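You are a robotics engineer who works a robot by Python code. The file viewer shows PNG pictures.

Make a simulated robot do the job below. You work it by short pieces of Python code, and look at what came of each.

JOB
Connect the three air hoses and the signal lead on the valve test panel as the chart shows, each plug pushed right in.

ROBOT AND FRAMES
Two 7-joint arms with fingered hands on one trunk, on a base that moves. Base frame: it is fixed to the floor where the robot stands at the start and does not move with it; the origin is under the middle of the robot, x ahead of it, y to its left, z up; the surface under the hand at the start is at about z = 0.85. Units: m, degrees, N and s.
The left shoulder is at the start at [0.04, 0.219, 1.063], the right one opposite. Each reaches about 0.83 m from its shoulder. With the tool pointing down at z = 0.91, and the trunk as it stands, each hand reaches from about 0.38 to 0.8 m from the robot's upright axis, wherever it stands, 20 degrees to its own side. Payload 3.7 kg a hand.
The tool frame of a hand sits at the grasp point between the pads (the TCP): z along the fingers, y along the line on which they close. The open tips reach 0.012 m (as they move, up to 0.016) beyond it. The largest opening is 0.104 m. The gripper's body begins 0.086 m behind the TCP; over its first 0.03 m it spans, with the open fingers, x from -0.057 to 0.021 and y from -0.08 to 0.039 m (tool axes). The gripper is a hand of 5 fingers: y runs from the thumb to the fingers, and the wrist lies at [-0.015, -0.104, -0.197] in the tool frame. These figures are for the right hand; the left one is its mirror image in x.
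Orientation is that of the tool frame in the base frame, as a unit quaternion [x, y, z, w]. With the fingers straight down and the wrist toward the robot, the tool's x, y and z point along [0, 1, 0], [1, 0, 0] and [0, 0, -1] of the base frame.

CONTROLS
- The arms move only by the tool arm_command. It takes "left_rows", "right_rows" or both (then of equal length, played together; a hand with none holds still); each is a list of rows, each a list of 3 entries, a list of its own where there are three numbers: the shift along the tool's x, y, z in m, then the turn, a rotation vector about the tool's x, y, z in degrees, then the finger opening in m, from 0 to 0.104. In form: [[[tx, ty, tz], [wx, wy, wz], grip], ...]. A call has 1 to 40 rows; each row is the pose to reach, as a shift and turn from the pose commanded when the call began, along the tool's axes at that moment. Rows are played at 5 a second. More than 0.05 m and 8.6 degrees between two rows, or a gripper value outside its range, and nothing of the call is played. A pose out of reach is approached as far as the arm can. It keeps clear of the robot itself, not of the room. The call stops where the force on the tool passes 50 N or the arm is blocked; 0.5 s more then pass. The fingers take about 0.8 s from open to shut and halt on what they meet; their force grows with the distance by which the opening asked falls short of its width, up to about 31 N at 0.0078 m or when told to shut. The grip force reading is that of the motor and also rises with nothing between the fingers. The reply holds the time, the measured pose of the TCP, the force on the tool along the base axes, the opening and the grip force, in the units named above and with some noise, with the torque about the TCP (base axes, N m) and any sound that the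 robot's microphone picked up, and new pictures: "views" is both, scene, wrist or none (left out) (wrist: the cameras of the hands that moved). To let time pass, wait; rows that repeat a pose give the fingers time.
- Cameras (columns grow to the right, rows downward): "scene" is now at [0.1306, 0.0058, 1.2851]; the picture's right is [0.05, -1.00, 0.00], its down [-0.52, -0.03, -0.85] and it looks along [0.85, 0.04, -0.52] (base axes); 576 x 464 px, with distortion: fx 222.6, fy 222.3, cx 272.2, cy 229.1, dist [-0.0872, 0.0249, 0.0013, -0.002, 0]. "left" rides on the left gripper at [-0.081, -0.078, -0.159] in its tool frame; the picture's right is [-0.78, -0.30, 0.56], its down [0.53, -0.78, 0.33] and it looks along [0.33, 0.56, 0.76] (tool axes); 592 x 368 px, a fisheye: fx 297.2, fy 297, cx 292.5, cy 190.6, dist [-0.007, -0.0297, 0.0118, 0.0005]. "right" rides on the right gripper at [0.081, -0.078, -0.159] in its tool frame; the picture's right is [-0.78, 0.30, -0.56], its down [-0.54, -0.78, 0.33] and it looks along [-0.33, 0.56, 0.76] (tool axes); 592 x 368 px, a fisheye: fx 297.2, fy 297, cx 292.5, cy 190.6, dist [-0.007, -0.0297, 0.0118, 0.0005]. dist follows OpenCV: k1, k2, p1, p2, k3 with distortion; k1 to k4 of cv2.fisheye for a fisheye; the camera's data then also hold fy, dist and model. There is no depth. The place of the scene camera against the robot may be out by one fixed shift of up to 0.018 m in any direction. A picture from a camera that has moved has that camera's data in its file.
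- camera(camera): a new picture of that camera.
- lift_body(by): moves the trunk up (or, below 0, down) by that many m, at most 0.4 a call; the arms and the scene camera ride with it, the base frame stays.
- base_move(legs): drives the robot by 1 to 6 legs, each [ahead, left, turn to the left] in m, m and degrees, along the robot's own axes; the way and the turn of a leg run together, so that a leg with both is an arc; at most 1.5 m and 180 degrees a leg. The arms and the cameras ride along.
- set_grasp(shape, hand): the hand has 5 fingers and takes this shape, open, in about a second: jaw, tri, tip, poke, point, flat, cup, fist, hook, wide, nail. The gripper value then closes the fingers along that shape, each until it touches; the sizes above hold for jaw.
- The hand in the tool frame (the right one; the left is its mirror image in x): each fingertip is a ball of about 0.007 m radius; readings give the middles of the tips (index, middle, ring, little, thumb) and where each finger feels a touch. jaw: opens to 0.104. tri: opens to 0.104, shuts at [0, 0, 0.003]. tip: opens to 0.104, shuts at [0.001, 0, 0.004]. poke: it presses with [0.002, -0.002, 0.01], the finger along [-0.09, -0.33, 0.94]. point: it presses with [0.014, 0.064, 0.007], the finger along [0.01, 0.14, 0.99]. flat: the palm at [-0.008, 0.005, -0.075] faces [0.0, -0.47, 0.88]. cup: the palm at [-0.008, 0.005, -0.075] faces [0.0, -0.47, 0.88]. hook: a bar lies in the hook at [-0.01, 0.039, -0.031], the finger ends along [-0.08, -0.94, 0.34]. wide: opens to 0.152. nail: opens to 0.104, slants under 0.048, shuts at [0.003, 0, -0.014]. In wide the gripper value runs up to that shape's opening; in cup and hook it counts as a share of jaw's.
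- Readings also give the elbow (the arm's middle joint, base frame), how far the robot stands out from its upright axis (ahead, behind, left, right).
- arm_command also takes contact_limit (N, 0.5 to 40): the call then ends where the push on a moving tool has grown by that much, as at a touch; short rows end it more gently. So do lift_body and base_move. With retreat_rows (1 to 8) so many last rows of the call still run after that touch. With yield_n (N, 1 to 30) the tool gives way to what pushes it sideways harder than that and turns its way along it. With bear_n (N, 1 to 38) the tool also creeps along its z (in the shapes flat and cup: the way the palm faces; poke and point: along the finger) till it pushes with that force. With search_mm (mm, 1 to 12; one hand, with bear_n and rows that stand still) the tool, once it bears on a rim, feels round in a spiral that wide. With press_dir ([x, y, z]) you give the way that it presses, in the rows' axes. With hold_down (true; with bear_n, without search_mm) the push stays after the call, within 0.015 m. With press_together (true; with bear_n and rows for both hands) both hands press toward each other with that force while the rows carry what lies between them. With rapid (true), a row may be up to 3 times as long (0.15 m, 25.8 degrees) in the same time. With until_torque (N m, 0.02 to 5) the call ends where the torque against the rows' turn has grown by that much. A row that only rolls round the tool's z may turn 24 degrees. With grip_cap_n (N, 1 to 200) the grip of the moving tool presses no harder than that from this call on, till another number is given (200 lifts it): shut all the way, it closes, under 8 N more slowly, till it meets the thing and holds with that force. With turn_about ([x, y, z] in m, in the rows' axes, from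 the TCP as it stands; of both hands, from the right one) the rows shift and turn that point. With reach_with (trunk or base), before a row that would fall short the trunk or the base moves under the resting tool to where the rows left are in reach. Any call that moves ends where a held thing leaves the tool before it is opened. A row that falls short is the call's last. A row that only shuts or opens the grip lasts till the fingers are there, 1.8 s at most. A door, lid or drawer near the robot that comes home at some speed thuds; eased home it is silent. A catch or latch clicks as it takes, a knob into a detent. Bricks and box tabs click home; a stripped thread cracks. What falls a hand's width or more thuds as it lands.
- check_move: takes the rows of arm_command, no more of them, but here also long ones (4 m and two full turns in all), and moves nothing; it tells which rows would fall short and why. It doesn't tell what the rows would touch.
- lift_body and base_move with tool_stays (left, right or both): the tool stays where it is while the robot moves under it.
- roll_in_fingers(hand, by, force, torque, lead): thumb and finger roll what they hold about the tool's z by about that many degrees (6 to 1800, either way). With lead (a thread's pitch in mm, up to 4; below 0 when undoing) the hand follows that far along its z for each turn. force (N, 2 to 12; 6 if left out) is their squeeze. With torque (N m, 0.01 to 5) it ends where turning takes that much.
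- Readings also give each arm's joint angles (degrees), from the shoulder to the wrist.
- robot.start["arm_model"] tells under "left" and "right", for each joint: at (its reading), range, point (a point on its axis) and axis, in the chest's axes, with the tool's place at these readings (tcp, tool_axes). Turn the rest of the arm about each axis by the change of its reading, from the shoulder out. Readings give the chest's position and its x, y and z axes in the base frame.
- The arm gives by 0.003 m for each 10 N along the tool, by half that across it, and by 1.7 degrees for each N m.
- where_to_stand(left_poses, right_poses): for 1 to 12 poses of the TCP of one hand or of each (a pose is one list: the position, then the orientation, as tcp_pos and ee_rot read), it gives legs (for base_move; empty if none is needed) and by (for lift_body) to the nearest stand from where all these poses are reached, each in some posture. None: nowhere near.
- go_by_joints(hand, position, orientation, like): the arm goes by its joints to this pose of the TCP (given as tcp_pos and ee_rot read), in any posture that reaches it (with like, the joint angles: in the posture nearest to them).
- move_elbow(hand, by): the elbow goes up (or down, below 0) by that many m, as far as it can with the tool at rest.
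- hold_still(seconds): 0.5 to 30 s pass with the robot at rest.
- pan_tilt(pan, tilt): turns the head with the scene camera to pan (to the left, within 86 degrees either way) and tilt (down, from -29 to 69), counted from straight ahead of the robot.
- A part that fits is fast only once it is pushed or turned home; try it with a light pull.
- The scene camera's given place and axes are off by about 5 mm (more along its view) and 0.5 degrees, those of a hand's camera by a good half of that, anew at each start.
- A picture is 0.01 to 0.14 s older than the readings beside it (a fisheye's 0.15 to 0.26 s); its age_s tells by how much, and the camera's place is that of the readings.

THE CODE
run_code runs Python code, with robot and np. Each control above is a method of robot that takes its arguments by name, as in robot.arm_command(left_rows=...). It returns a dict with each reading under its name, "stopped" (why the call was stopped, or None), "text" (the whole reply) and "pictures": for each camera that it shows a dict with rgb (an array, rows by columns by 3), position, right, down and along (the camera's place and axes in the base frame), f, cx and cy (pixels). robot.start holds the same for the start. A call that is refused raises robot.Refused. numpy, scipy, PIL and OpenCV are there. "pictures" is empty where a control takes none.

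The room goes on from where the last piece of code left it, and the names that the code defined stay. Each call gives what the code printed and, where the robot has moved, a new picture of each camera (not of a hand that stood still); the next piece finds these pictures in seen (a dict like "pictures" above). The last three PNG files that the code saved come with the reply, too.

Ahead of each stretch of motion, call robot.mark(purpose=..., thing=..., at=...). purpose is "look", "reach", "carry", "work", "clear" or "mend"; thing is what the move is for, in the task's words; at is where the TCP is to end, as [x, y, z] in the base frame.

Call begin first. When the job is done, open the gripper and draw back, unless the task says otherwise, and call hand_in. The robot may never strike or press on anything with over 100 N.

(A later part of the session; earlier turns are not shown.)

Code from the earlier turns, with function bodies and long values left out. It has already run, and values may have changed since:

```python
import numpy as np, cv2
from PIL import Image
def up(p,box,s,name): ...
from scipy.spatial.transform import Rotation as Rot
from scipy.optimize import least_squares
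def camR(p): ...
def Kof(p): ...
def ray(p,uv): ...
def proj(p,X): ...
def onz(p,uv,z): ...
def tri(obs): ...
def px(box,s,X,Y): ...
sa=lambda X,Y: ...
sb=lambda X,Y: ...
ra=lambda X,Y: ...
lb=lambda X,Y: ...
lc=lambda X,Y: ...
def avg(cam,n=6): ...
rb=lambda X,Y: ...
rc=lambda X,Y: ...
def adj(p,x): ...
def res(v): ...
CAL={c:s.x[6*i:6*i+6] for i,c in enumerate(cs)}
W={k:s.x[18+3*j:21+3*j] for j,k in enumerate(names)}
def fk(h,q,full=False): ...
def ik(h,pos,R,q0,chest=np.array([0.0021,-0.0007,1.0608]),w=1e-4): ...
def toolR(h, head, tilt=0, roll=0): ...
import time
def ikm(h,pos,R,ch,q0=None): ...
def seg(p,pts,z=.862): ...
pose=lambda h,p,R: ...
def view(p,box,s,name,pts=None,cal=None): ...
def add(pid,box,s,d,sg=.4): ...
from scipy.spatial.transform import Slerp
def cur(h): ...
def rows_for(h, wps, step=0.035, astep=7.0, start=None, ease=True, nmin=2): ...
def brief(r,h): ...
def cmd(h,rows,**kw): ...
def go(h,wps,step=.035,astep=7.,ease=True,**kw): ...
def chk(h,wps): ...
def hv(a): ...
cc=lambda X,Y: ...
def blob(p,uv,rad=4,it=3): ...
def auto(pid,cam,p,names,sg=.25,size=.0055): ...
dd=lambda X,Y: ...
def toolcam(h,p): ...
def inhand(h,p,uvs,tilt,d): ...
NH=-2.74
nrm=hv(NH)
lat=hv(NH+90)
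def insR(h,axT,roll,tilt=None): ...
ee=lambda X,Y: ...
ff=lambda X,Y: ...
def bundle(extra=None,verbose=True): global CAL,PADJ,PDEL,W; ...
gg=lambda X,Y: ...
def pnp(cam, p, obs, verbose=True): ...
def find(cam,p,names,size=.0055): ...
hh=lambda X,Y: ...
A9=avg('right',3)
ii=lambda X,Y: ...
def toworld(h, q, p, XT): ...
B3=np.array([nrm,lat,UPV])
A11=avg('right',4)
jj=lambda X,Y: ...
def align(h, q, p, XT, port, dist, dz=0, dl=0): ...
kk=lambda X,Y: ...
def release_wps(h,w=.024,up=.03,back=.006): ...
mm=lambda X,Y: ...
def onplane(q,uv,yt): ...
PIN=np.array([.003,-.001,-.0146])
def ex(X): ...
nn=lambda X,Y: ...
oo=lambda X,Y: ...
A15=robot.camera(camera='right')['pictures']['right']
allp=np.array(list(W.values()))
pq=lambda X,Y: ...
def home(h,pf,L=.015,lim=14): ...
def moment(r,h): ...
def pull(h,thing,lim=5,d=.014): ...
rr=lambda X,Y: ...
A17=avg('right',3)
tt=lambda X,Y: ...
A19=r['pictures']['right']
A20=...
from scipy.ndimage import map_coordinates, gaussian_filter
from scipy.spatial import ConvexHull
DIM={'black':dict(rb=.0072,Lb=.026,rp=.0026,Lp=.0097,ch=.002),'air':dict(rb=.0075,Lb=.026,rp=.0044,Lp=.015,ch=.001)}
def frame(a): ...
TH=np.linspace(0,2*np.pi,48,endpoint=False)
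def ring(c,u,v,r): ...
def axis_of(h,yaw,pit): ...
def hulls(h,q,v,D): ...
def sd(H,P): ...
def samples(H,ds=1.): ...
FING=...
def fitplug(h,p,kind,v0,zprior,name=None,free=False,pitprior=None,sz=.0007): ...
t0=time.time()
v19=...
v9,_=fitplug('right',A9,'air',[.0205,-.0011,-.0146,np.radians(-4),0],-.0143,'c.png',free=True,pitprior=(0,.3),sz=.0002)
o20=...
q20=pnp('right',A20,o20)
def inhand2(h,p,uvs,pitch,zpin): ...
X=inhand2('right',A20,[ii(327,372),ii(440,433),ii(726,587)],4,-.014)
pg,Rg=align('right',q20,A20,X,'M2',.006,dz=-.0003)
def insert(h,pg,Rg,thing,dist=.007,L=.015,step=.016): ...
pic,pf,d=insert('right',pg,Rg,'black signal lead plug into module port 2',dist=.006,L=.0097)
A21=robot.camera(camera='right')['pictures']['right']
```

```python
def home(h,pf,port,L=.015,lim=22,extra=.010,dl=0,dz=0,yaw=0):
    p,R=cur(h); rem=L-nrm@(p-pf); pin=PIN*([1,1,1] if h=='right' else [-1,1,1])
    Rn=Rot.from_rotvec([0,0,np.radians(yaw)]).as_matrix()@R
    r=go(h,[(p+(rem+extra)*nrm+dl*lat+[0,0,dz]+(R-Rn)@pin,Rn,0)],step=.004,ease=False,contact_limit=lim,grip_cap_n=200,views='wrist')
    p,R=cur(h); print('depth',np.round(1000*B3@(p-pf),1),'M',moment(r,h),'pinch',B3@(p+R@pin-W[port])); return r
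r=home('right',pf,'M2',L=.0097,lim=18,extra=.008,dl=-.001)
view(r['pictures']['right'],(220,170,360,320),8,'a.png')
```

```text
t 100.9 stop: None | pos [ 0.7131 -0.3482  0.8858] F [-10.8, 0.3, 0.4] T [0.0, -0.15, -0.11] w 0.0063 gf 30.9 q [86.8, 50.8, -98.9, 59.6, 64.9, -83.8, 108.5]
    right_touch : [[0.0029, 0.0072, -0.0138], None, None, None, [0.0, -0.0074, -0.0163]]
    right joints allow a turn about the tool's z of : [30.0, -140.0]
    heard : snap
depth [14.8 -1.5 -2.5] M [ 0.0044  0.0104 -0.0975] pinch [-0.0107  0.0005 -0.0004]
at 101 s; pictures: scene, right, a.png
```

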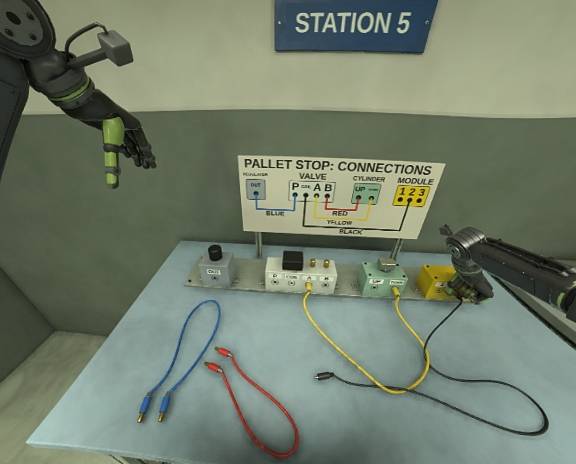

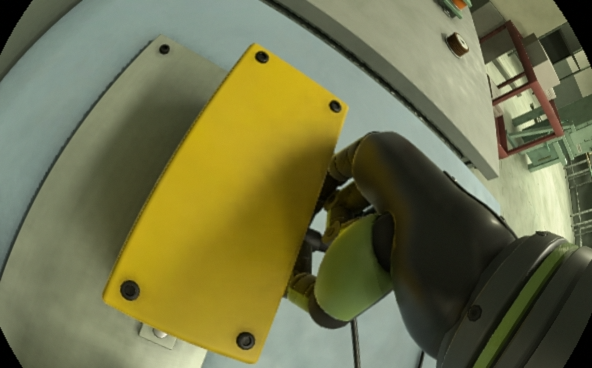

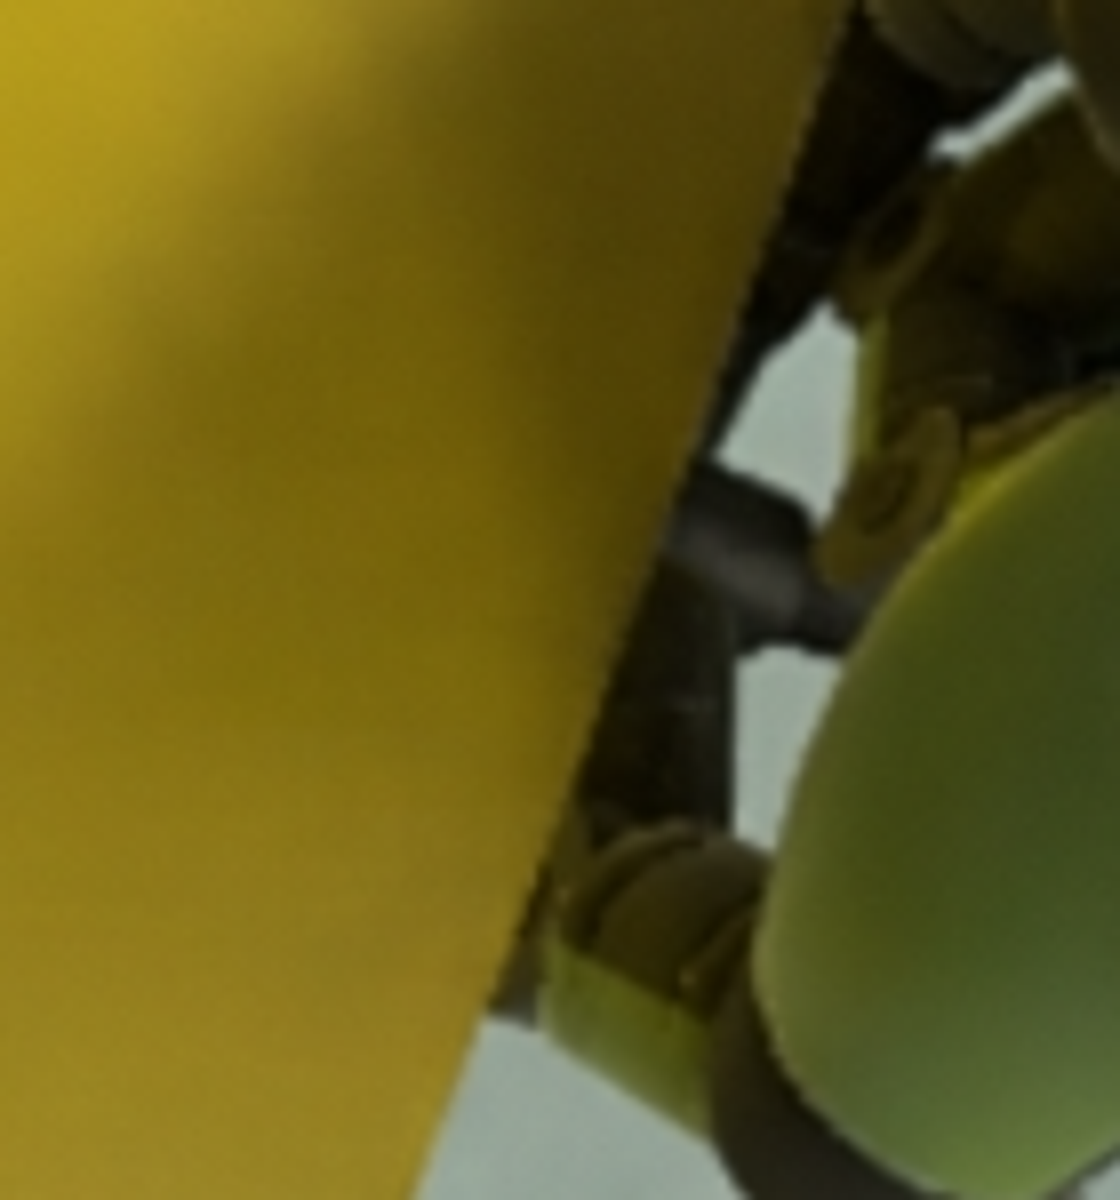

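```python
r=pull('right','black signal lead plug in module port 2',d=.011,lim=4)
S22=robot.camera(camera='scene')['pictures']['scene']
view(S22,(290,340,450,420),9,'a.png')
qS=pnp('scene',S22,find('scene',S22,['OUT','P','COIL','B','UP','sc1','sc2','pl1','ch1','chC']))
```

```text
t 102.9 stop: stopped in row 6 (right hand): the force on the tool changed by as much as was asked; the commanded pose now lies on the row's line, as far along as the tool got | pos [ 0.7092 -0.345   0.8871] F [1.5, -0.1, 0.4] T [0.05, 0.04, 0.04] w 0.0067 gf 23.6 q [87.0, 52.2, -98.6, 62.4, 64.6, -84.3, 109.4]
    right_touch : [[0.0041, 0.0056, -0.0138], None, None, None, [0.0029, -0.007, -0.0142]]
    right joints allow a turn about the tool's z of : [30.0, -140.0]
    stopped in row 6 (right hand) : the force on the tool changed by as much as was asked; the commanded pose now lies on the row's line, as far along as the tool got
moved [-4.   3.   1.3]
OUT [-0.1 -0.2]; P [-0.1 -0.3]; COIL [-0.1 -0.1]; B [-0.2 -0.1]; UP [-0.1 -0.1]; sc1 [-0.3 -0. ]; sc2 [-0.2 -0.3]; pl1 [-0.2 -0.3]; ch1 [-0. -0.]; chC [-0.  -0.2]; 
pnp [0.1 0.  0. ] [-0.05  0.02 -0.05] rms px 0.07
at 103 s; pictures: scene, a.png
```

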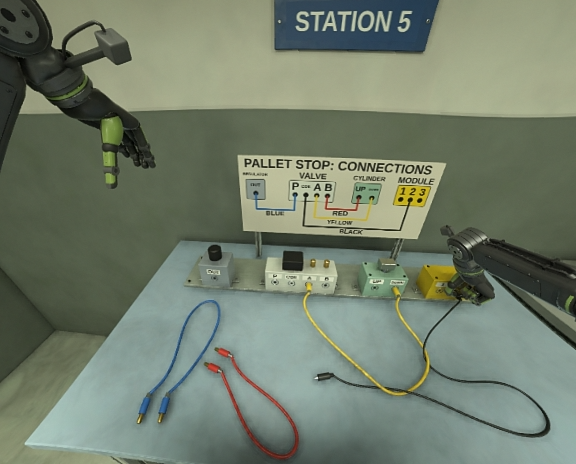

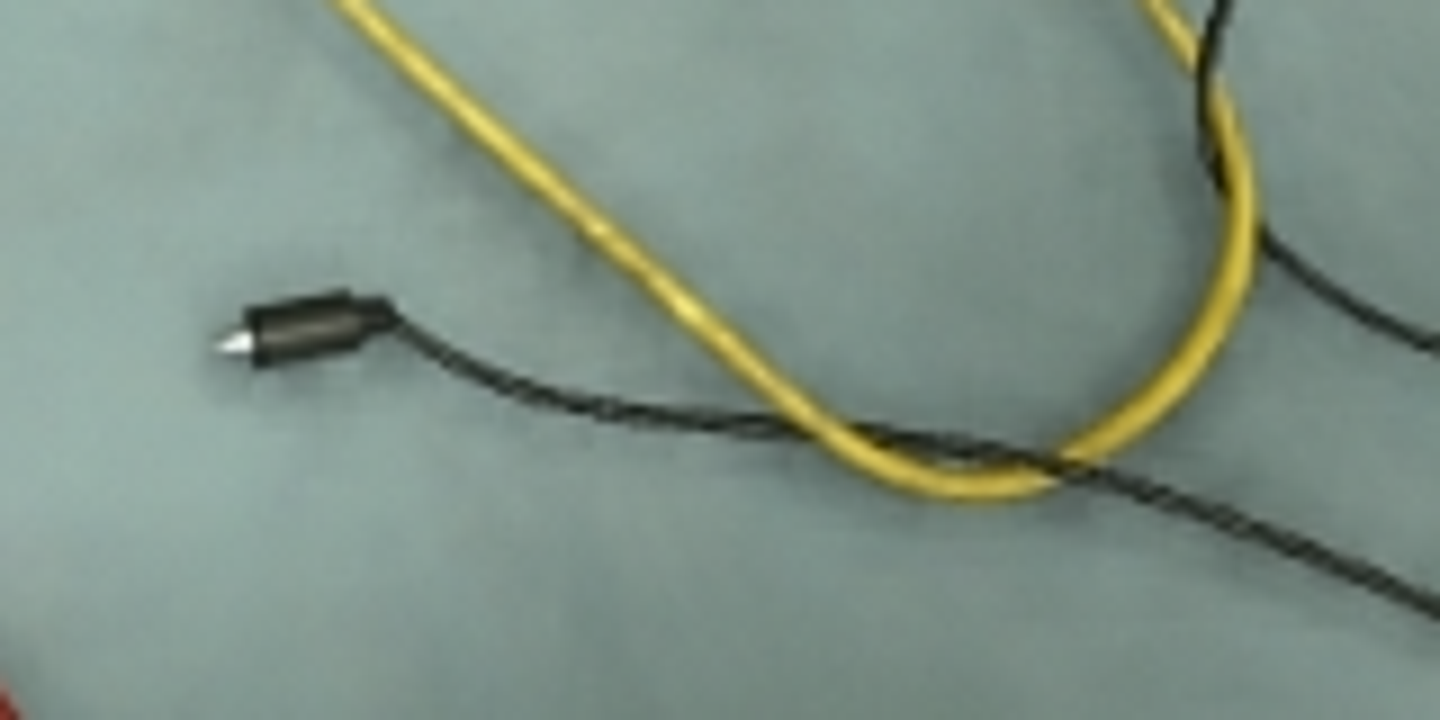

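```python
uu=lambda X,Y:px((290,340),9,X,Y)
seg(qS,[uu(215,347),uu(250,338),uu(357,319),uu(397,312)],.857)
c=toolcam('right',A17)
def onx(uv,x): o,d=ray(c,uv); return np.round(o+d*(x-o[0])/d[0],4)
for nm,uv,x in (('itip',tt(840,400),.003),('idip',tt(930,215),.004),('ipip',px((0,0),1,343,160),.006),('ttip',tt(710,815),.003),('tip-joint',tt(585,1075),.0115),('mid dip',tt(990,545),-.003)):
    print(nm,onx(uv,x),onx(uv,x+.002))
ch=np.array(r['chest position'])
for tilt in (0,8,15):
  for roll in (0,5):
    for k,d in (('COIL',.01),('COIL',.1)):
        Ri=toolR('right',NH-4,tilt,roll); q,e,m=ikm('right',W[k]-d*nrm-Ri@PIN,Ri,ch,np.array([83,10,-89,60,77,-101,148.])); print(tilt,roll,k,d,np.round(q),round(e,4),round(m))
```

```text
[array([0.5022, 0.0875, 0.857 ]), array([0.5046, 0.0788, 0.857 ]), array([0.5096, 0.0518, 0.857 ]), array([0.5115, 0.0416, 0.857 ])] [np.float64(9.1), np.float64(27.4), np.float64(10.4)] 101.4
itip [ 0.003   0.0191 -0.0149] [ 0.005   0.0165 -0.0187]
idip [ 0.004   0.0346 -0.0215] [ 0.006   0.0316 -0.0251]
ipip [ 0.006   0.0424 -0.0474] [ 0.008   0.0391 -0.0504]
ttip [ 0.003  -0.0182 -0.0165] [ 0.005  -0.0198 -0.0202]
tip-joint [ 0.0115 -0.0429 -0.0278] [ 0.0135 -0.0439 -0.0317]
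mid dip [-0.003   0.0039 -0.0325] [-0.001   0.0019 -0.0356]
0 0 COIL 0.01 [  81.  -23.  -90.   11.   56. -106.  129.] 0.0074 0
0 0 COIL 0.1 [  94.   -8. -116.   60.   96. -105.  161.] 0.0 10
0 5 COIL 0.01 [  82.  -21.  -87.   13.   58. -105.  129.] 0.0007 2
0 5 COIL 0.1 [  95.   -4. -114.   65.   96. -101.  163.] 0.0 9
8 0 COIL 0.01 [  82.  -17.  -96.   27.   61. -106.  142.] 0.0001 6
8 0 COIL 0.1 [  95.   -7. -116.   67.   91. -103.  170.] 0.0 2
8 5 COIL 0.01 [  85.  -11. -100.   37.   70. -103.  147.] 0.0 12
8 5 COIL 0.1 [  96.   -3. -114.   72.   91.  -99.  172.] 0.0 0
15 0 COIL 0.01 [  83.  -12.  -99.   40.   61. -106.  153.] 0.0 9
15 0 COIL 0.1 [  83.   -3.  -98.   71.   67. -115.  172.] 0.0069 0
15 5 COIL 0.01 [  85.   -8. -100.   47.   66. -103.  157.] 0.0 12
15 5 COIL 0.1 [  80.    1.  -92.   75.   63. -115.  172.] 0.0076 0
at 103 s; pictures: none, as the robot has not moved
```

```python
TILT=7
pc=np.array([.5075,.063,.857]); Rg=toolR('right',103,TILT,-.5); grasp=pc-Rg@PIN; hover=grasp+[0,0,.036]
w1,w2=release_wps('right',w=.022,up=.03,back=.014)
mid=(np.array([.60,-.15,.945]),Slerp([0,1],Rot.from_matrix([w2[1],Rg]))(.5).as_matrix(),.024)
rows=rows_for('right',[w2,mid,(hover,Rg,.024),(grasp,Rg,.024)]); t=robot.check_move(right_rows=rows)['text']; print(t)
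if t.startswith('every'):
    robot.mark(purpose='clear',thing='black signal lead plug in module port 2',at=w2[0].tolist())
    r=go('right',w1,ease=False,grip_cap_n=18)
    robot.mark(purpose='reach',thing='second black signal lead plug',at=grasp.tolist())
    r=go('right',[w2,mid,(hover,Rg,.024)],step=.032)
    A23=avg('right',2); view(A23,(200,160,360,330),8,'a.png')
    S23=avg('scene',2); view(S23,(370,250,520,350),8,'b.png')
```

```text
every row is in reach
right fingertips at the last pose, as now bent (base frame): [[0.517, 0.064, 0.854], [0.509, 0.045, 0.898], [0.511, 0.027, 0.903], [0.513, 0.014, 0.906], [0.496, 0.059, 0.857]]
t 103.8 stop: None | pos [ 0.7097 -0.3453  0.8874] F [0.7, 0.1, -1.4] T [-0.03, -0.05, 0.0] w 0.0239 gf 0.0 q [87.0, 51.9, -98.6, 61.9, 64.5, -84.4, 109.2]
    right joints allow a turn about the tool's z of : [30.0, -140.0]
t 108.8 stop: None | pos [0.5076 0.0588 0.8784] F [-0.3, -0.3, 0.1] T [-0.02, 0.01, -0.02] w 0.023 gf 0.0 q [81.3, 50.9, -105.2, 139.8, 31.6, -69.3, 90.5]
    right joints allow a turn about the tool's z of : [90.0, -50.0]
at 109 s; pictures: scene, right, a.png, b.png
```

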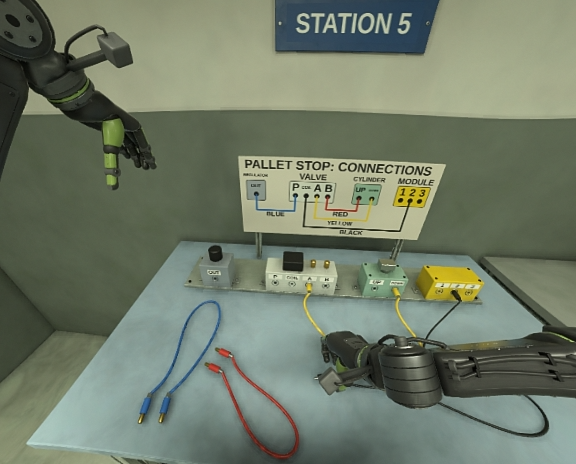

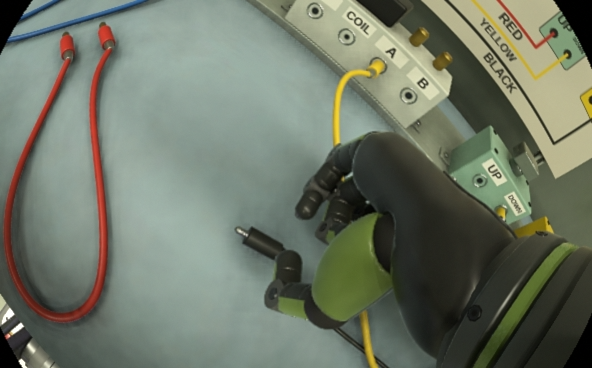

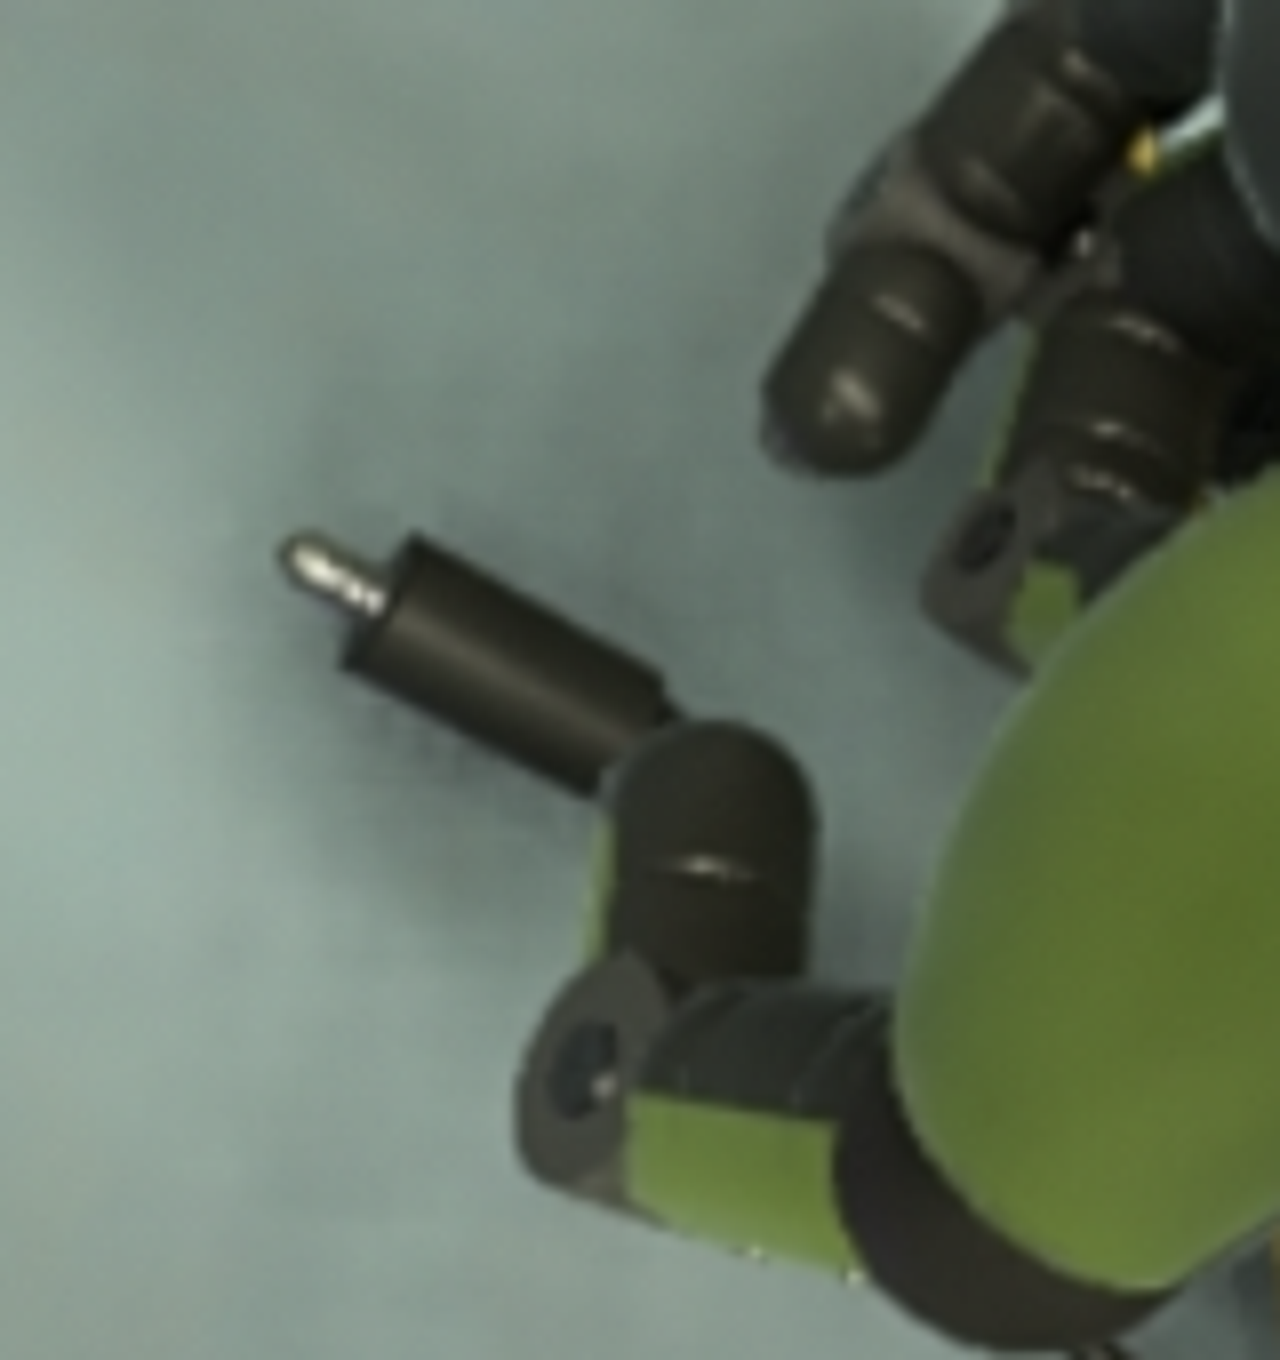

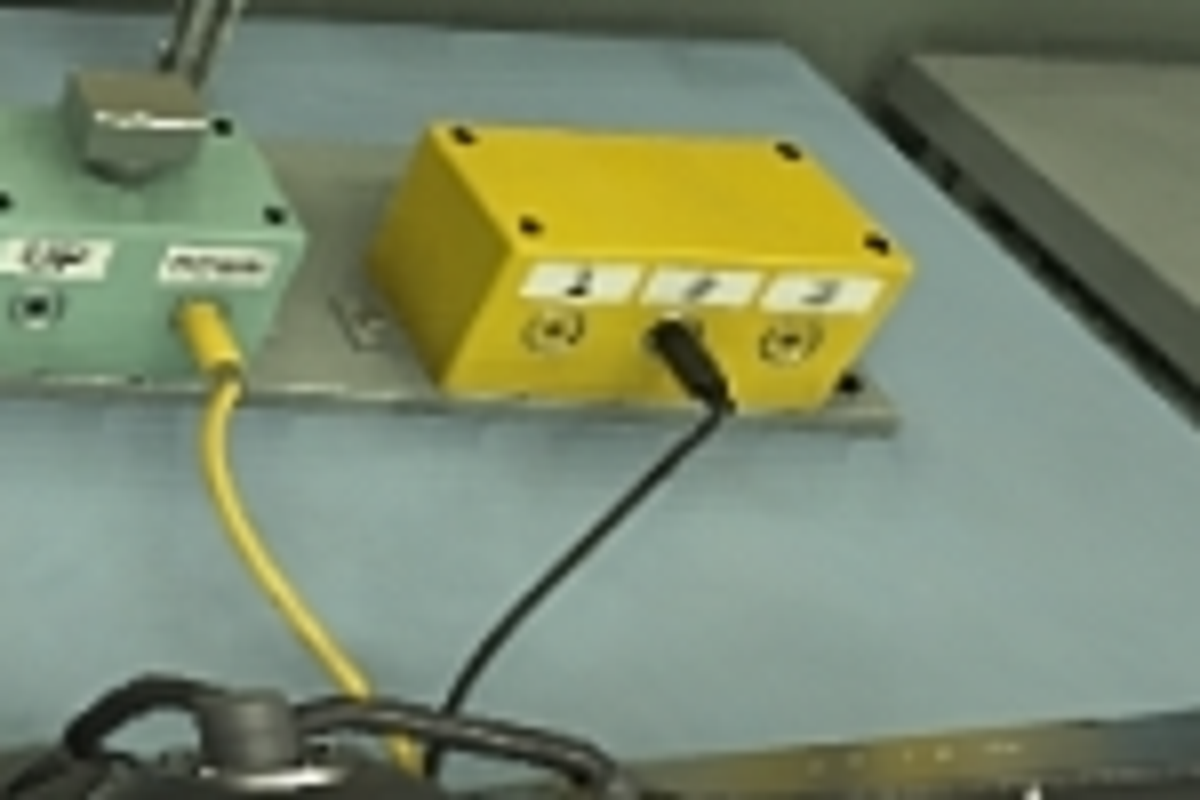

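```python
def locate(h,p,front,rear,z=.8573):
    q=adj(p,CAL[h]); F=onz(q,front,z); B=onz(q,rear,z); a=(F-B)/np.linalg.norm(F-B); hd=np.degrees(np.arctan2(a[1],a[0])); print('front',F,'len',np.linalg.norm(F-B),'heading',hd); return F,a,hd
def pinof(h): return PIN*([1,1,1] if h=='right' else [-1,1,1])
def take(h,F,a,Rg,back=.017,w=.024,cap=18,side=None):
    pc=F-back*a; grasp=pc-Rg@pinof(h)
    if side is None: wps=[(grasp+[0,0,.016],Rg,w),(grasp+[0,0,-.004],Rg,w)]
    else: wps=[(grasp+[0,0,.022],Rg,w),(grasp+[0,0,.0105],Rg,w),(grasp+.005*side+[0,0,.007],Rg,w),(grasp+.0085*side+[0,0,.0035],Rg,w),(grasp+.0105*side+[0,0,.0005],Rg,w),(grasp+.011*side+[0,0,-.004],Rg,w)]
    r=go(h,wps,step=.006 if side is None else .004,contact_limit=2.5,ease=False,views='wrist')
    p,R=cur(h); pin=p+R@pinof(h); print('pinch at',pin,'aim',pc)
    if pin[2]<.8602 and r['stopped']:
        r=cmd(h,[[[0,0,0],[0,0,0],0.0]],grip_cap_n=cap,views='wrist'); print(r[h+'_fingertips'])
    else: print('NOT CLOSED')
    return r['pictures'][h]
F,a,hd=locate('right',A23,tt(378,601),tt(624,736))
Rg=toolR('right',hd+1,TILT,-.5)
A24=take('right',F,a,Rg); view(A24,(220,170,360,320),8,'a.png')
```

```text
front [0.5039 0.0791 0.8573] len 0.025133752594089356 heading 101.61182127062273
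t 111.2 stop: stopped in row 7 (right hand): the force on the tool changed by as much as was asked; the commanded pose now lies on the row's line, as far along as the tool got | pos [0.5101 0.0614 0.8429] F [-0.2, -1.0, 0.7] T [-0.03, 0.0, -0.01] w 0.0234 gf 0.1 q [77.3, 48.8, -107.9, 136.6, 25.3, -68.1, 92.9]
    right_touch : [None, None, None, None, [-0.0022, -0.0212, -0.0063]]
    right joints allow a turn about the tool's z of : [90.0, -50.0]
    stopped in row 7 (right hand) : the force on the tool changed by as much as was asked; the commanded pose now lies on the row's line, as far along as the tool got
pinch at [0.5088 0.0623 0.8578] aim [0.5074 0.0625 0.8573]
t 112.7 stop: None | pos [0.51   0.0612 0.8427] F [-0.2, 0.6, -0.4] T [-0.02, -0.01, 0.01] w 0.008 gf 18.0 q [77.2, 48.9, -107.9, 136.7, 25.1, -68.1, 93.0]
    left_mean force : [-0.05, 0.02, -0.03]
    right_mean force : [-0.18, -0.06, 0.39]
    right_touch : [[0.0042, 0.0061, -0.015], None, None, None, [0.0012, -0.0086, -0.0151]]
    right joints allow a turn about the tool's z of : [90.0, -50.0]
[[0.0025, 0.0103, -0.0143], [-0.0087, -0.0036, -0.0537], [-0.0245, -0.0068, -0.0609], [-0.0359, -0.0075, -0.0678], [0.0027, -0.0126, -0.0166]]
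at 113 s; pictures: scene, right, a.png
```

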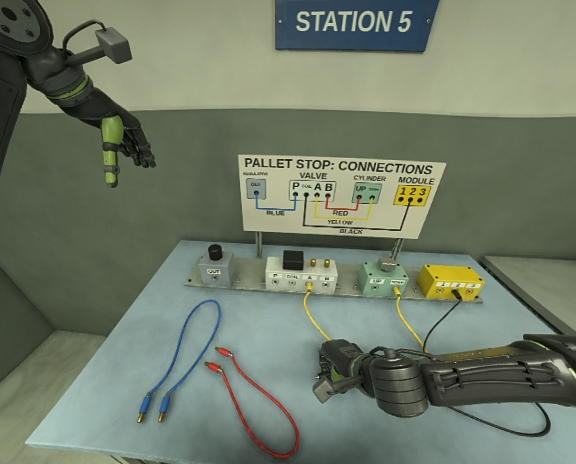

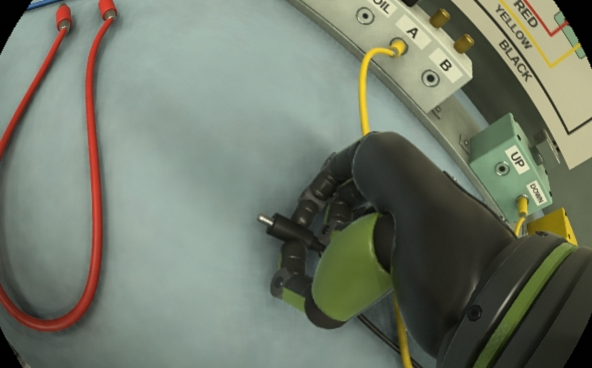

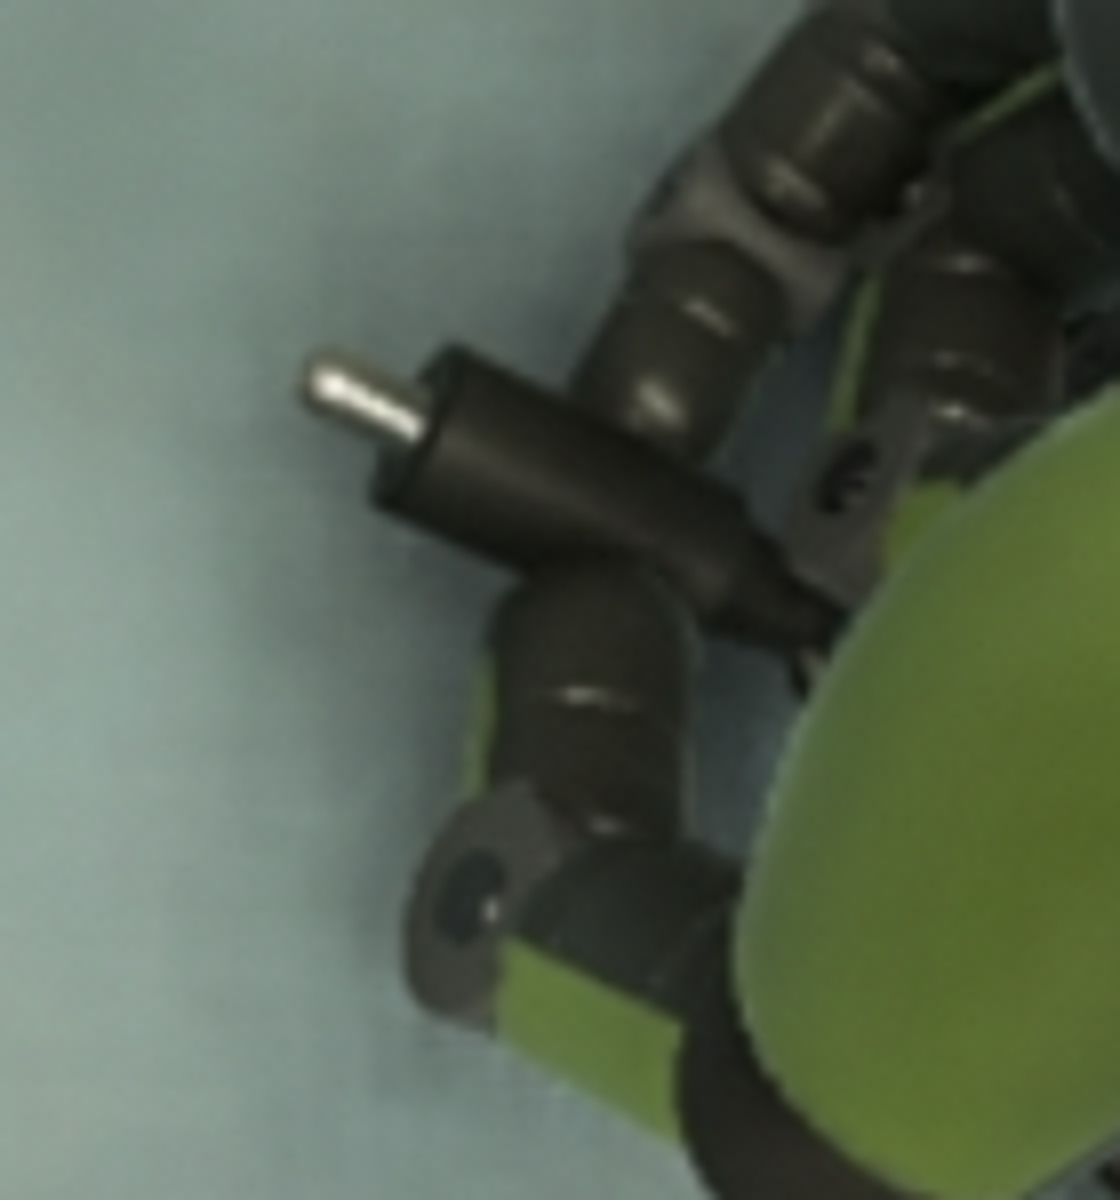

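```python
X=inhand2('right',A24,[ii(302,367),ii(414,425),ii(705,568)],TILT,-.0145)
a=X[0]-X[-1]; tipT=X[0]; axT=a/np.linalg.norm(a)
Ri=insR('right',axT,8); pre=W['COIL']-.06*nrm-Ri@tipT
p,R=cur('right'); sl=Slerp([0,1],Rot.from_matrix([R,Ri]))
wps=[(p+[0,0.003,.022],R,0),(np.array([.595,.13,.893]),sl(.55).as_matrix(),0),(pre,Ri,0)]
t=robot.check_move(right_rows=rows_for('right',wps+[(pre+.08*nrm,Ri,0)],.026,6.5))['text']; print(t)
def look(h,box=None):
    A=robot.camera(camera=h)['pictures'][h]; Sx=robot.camera(camera='scene')['pictures']['scene']
    view(A,(220,170,360,320) if h=='right' else (225,170,365,320),8,'a.png'); view(A,(0,0,400,368) if h=='right' else (192,0,592,368),4,'b.png',allp,CAL[h])
    u=proj(adj(Sx,CAL['scene']),cur(h)[0])[0]; b=(int(u[0])-45,int(u[1])-55,int(u[0])+45,int(u[1])+35); view(Sx,b,12,'c.png',allp,CAL['scene']); print('scene box',b)
    return A,Sx,b
if t.startswith('every'):
    robot.mark(purpose='carry',thing='second black signal lead plug to valve port COIL',at=pre.tolist())
    r=go('right',wps,step=.024,astep=6.5); print(r['right_fingertips'])
    A25,S25,b25=look('right')
```

```text
[[ 0.0293 -0.0004 -0.0113]
 [ 0.0199 -0.0002 -0.0124]
 [-0.0057  0.0007 -0.0156]] yaw -1.8 [0.0095 0.0258]
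every row is in reach
right fingertips at the last pose, as now bent (base frame): [[0.739, 0.125, 0.901], [0.723, 0.135, 0.94], [0.706, 0.138, 0.946], [0.695, 0.139, 0.95], [0.74, 0.147, 0.906]]
t 117.7 stop: None | pos [0.6589 0.1413 0.8862] F [-1.0, 0.0, -0.2] T [0.0, 0.04, 0.02] w 0.0071 gf 17.9 q [84.9, 1.5, -95.6, 71.3, 73.1, -109.4, 165.8]
    right_touch : [[0.003, 0.0063, -0.0135], None, None, None, [0.0033, -0.0073, -0.0149]]
    right joints allow a turn about the tool's z of : [10.0, -360.0]
[[0.0025, 0.0103, -0.0143], [-0.0085, -0.0029, -0.0588], [-0.0251, -0.0039, -0.0654], [-0.0369, -0.0061, -0.0705], [0.0032, -0.0137, -0.0159]]
scene box (244, 255, 334, 345)
at 118 s; pictures: scene, right, a.png, b.png, c.png
```

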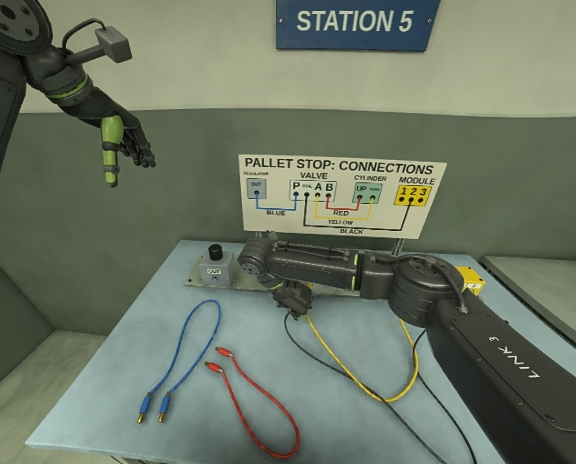

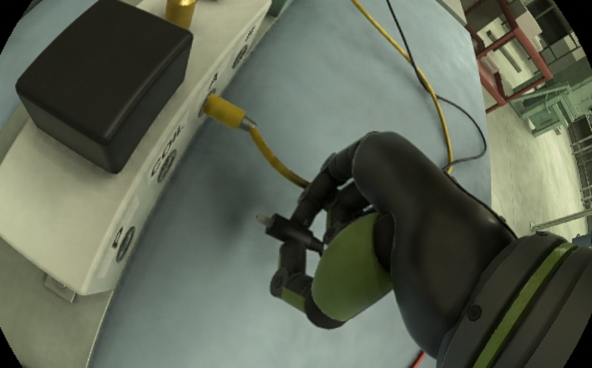

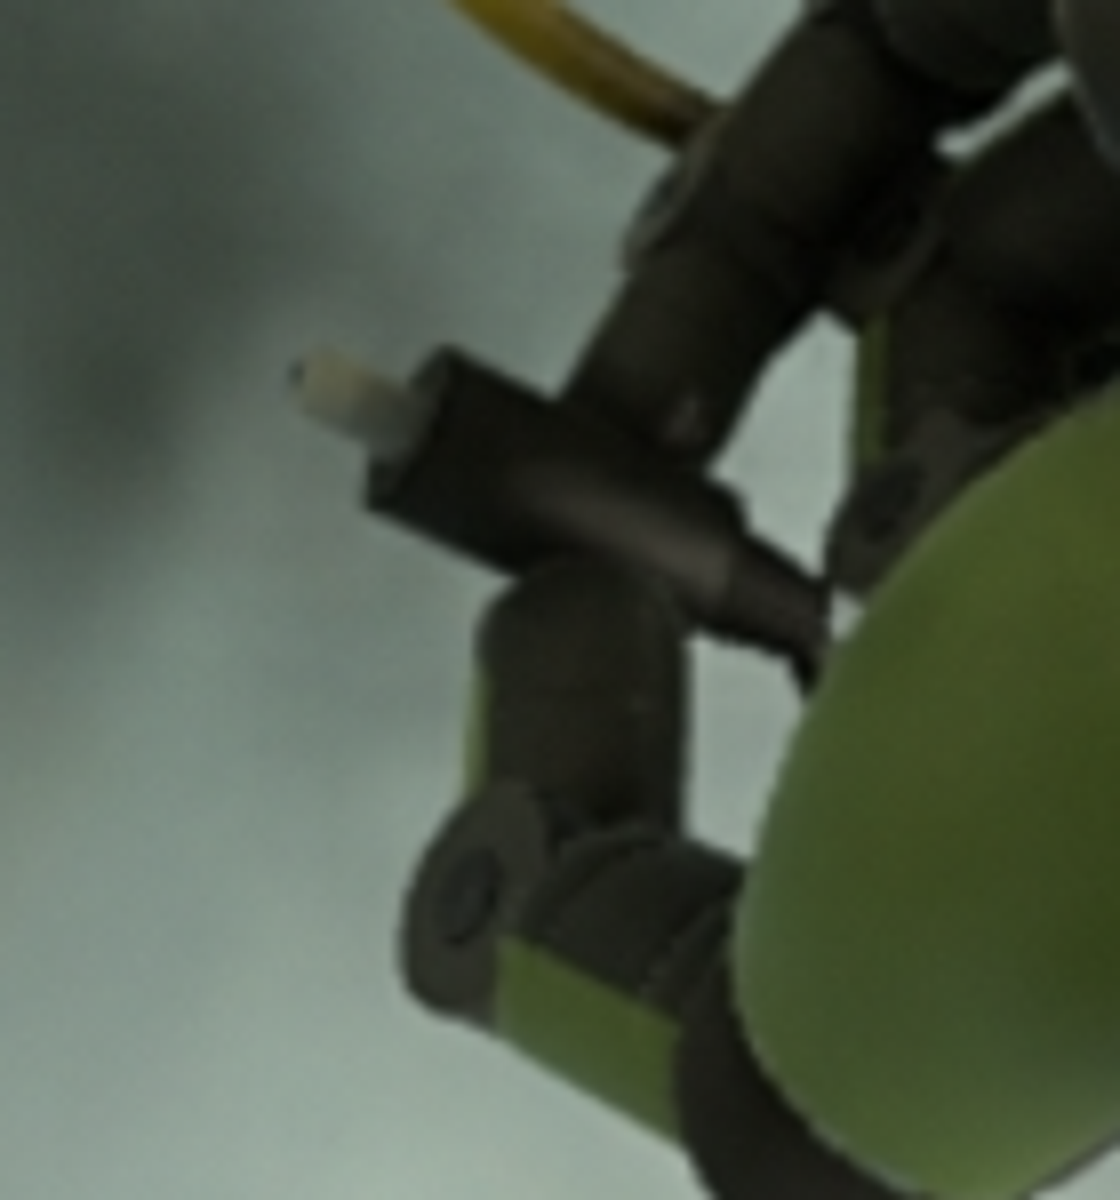

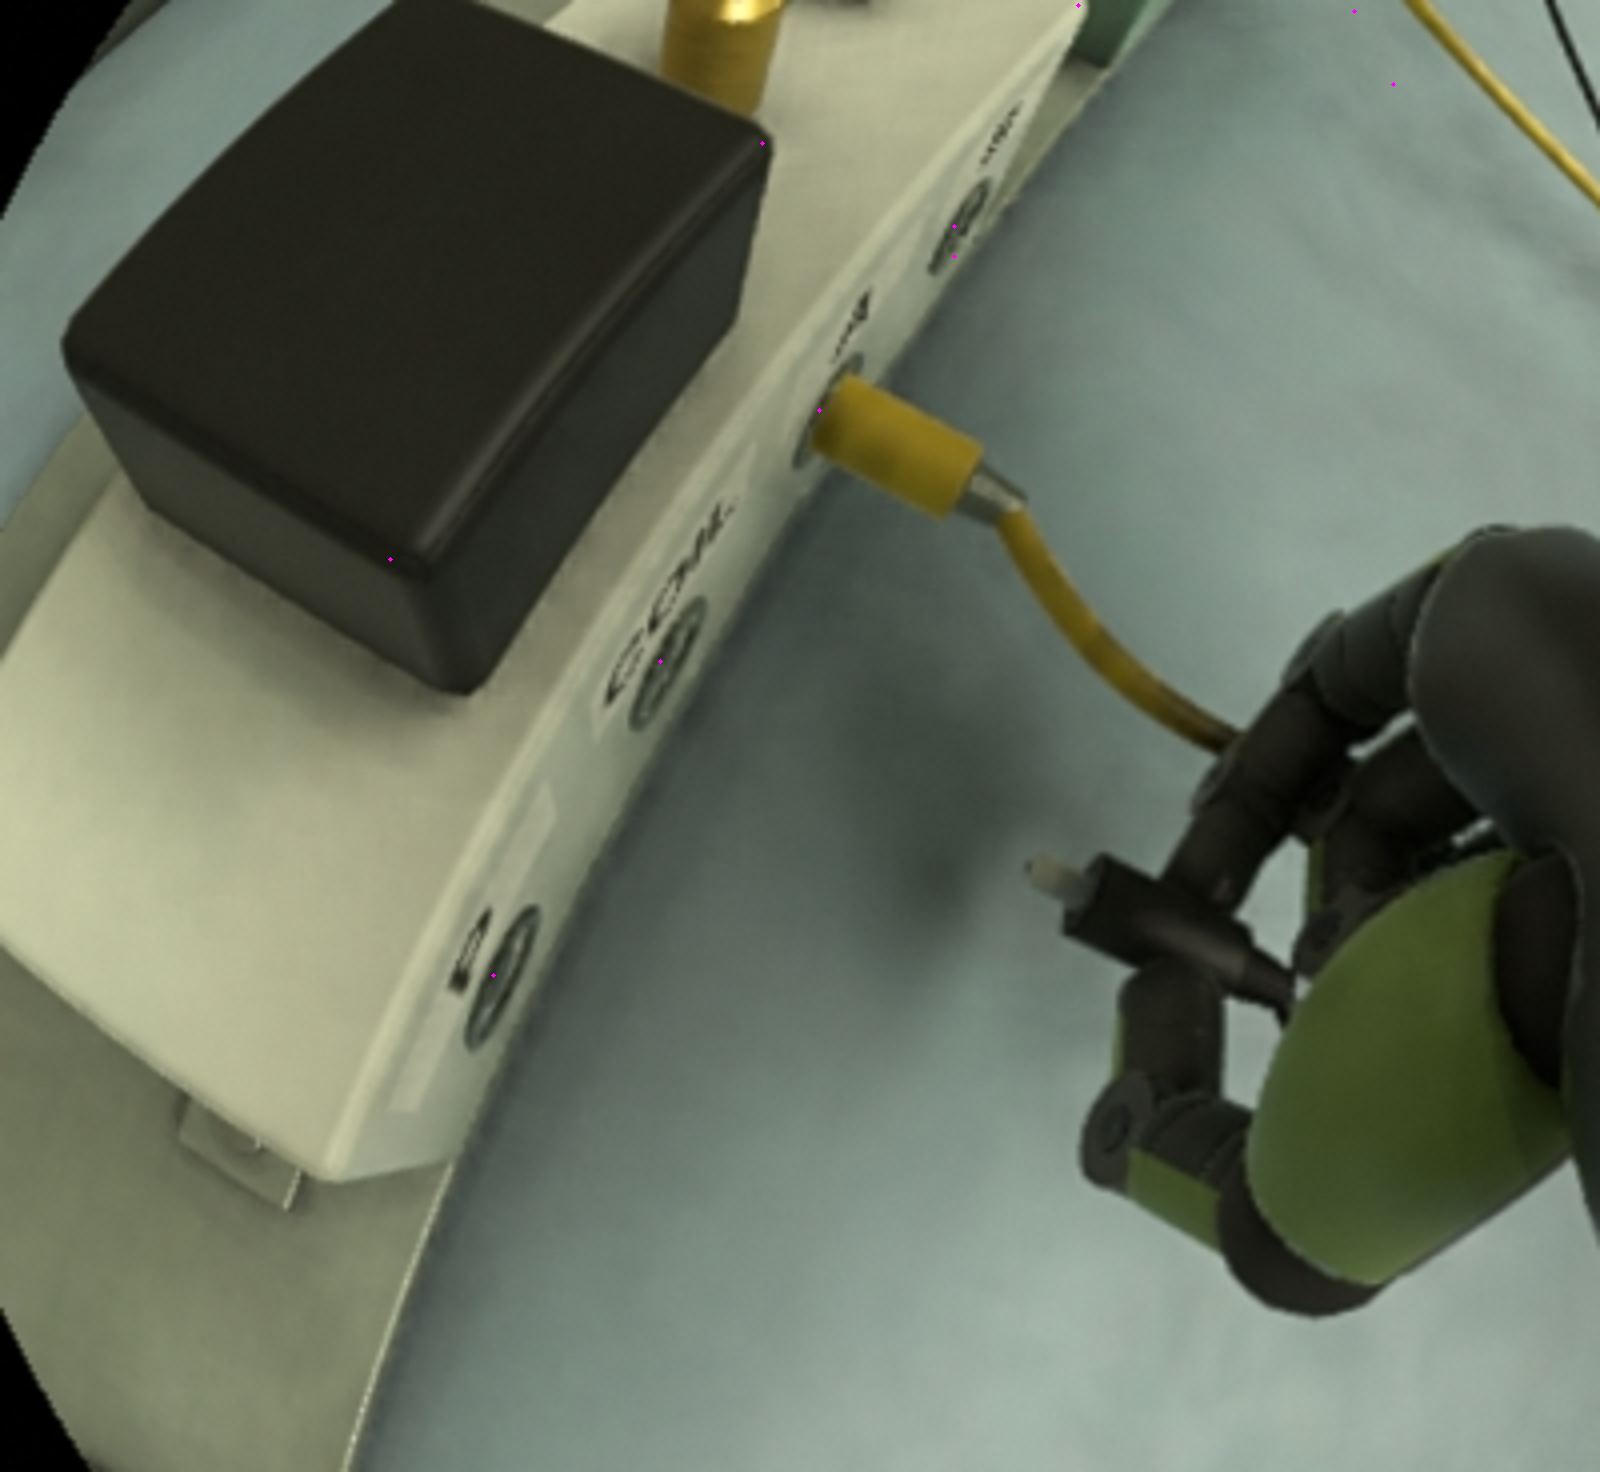

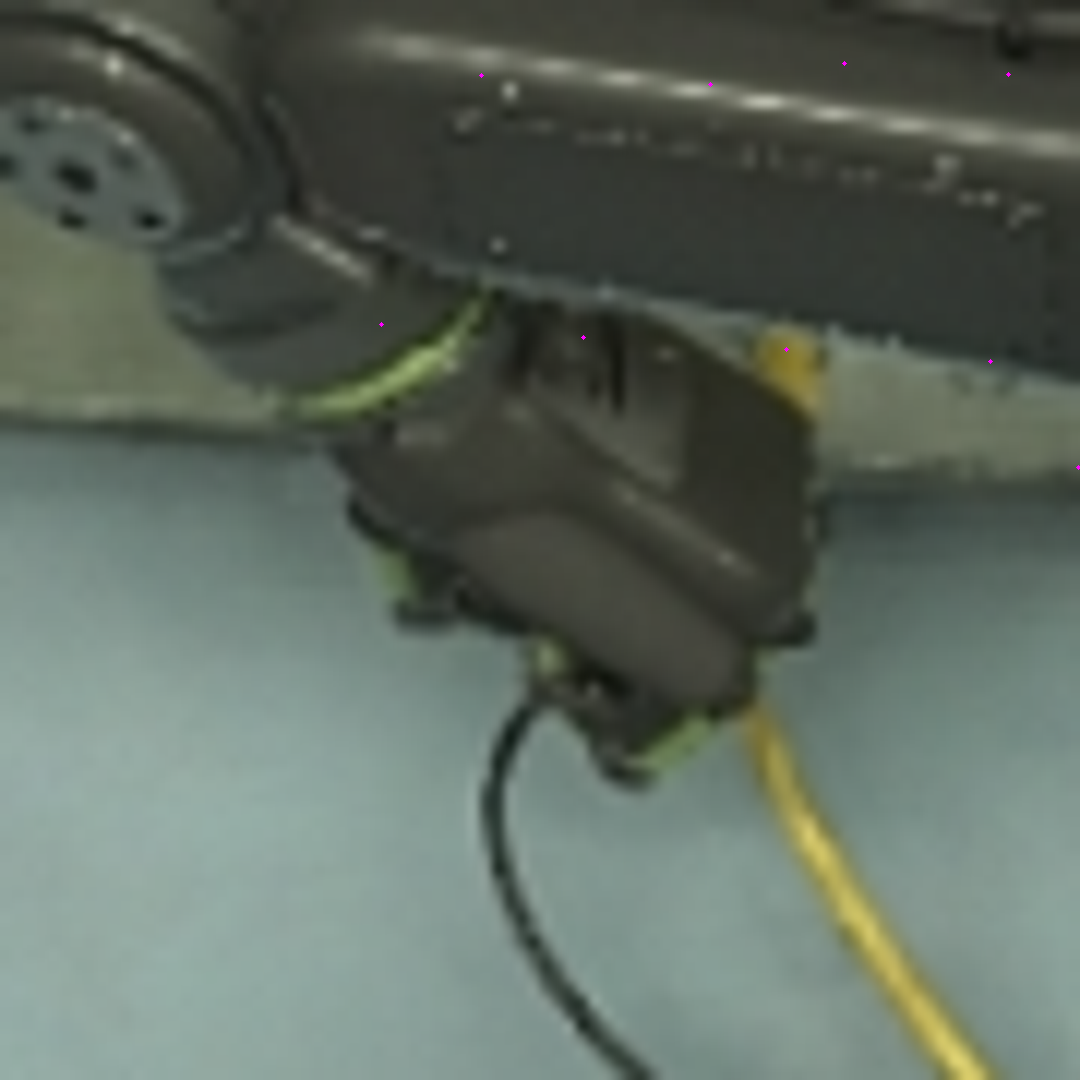

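```python
o25={k:gg(*v) for k,v in dict(B=(960,227),A=(828,411),COIL=(669,664),P=(503,978)).items()}
q25=pnp('right',A25,o25)
X=inhand2('right',A25,[ii(297,370),ii(407,425),ii(703,568)],TILT-.5,-.0143)
pg,Rg=align('right',q25,A25,X,'COIL',.006,dz=-.0007)
pic,pf,d=insert('right',pg,Rg,'second black signal lead plug into valve port COIL',dist=.006,L=.0097)
if d[0]>.003:
    r=home('right',pf,'COIL',L=.0097,lim=18,extra=.008); pic=r['pictures']['right']
view(pic,(220,170,360,320),8,'a.png')
```

```text
pnp [-1.1 -0.3 -0.1] [-0.04 -0.1   0.1 ] rms px 0.11
[[ 0.0296 -0.0008 -0.0113]
 [ 0.0204 -0.0004 -0.0123]
 [-0.0057  0.0008 -0.0153]] yaw -2.6 [0.0093 0.0262]
tip now [-59.7   1.5  -0.3] axis [0.7 0.8]
t 119.3 stop: None | pos [0.713  0.1365 0.887 ] F [0.4, 0.9, -0.8] T [-0.03, 0.02, 0.0] w 0.0065 gf 30.9 q [85.1, -4.1, -95.8, 52.6, 70.6, -105.7, 152.9]
    right_touch : [[0.0029, 0.0061, -0.014], None, None, None, [0.0022, -0.008, -0.0155]]
    right joints allow a turn about the tool's z of : [30.0, -150.0]
off aim [ 0.7 -1.   0.8]
t 120.9 stop: stopped in row 5 (right hand): the force on the tool changed by as much as was asked; the commanded pose now lies on the row's line, as far along as the tool got | pos [0.7217 0.1358 0.8872] F [0.6, -0.2, -1.7] T [0.03, 0.03, -0.02] w 0.0062 gf 31.3 q [85.0, -5.6, -95.8, 48.1, 69.9, -104.7, 150.1]
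    right_touch : [[0.0029, 0.0056, -0.0135], None, None, None, [0.0015, -0.0089, -0.0144]]
    right joints allow a turn about the tool's z of : [20.0, -140.0]
    stopped in row 5 (right hand) : the force on the tool changed by as much as was asked; the commanded pose now lies on the row's line, as far along as the tool got
depth [ 3.5 -1.3  1. ]
t 122.2 stop: None | pos [0.7301 0.1361 0.8852] F [-14.1, -1.5, -1.4] T [-0.01, -0.2, -0.11] w 0.0062 gf 30.9 q [84.7, -8.2, -96.0, 41.6, 69.4, -103.6, 146.3]
    right_touch : [[0.0027, 0.0052, -0.0145], None, None, None, [0.0003, -0.0068, -0.0147]]
    right joints allow a turn about the tool's z of : [10.0, -140.0]
    heard : snap
depth [11.8 -0.6 -1. ] M [-0.0342  0.0056 -0.0914] pinch [-0.0155  0.0016 -0.0009]
at 122 s; pictures: scene, right, a.png
```

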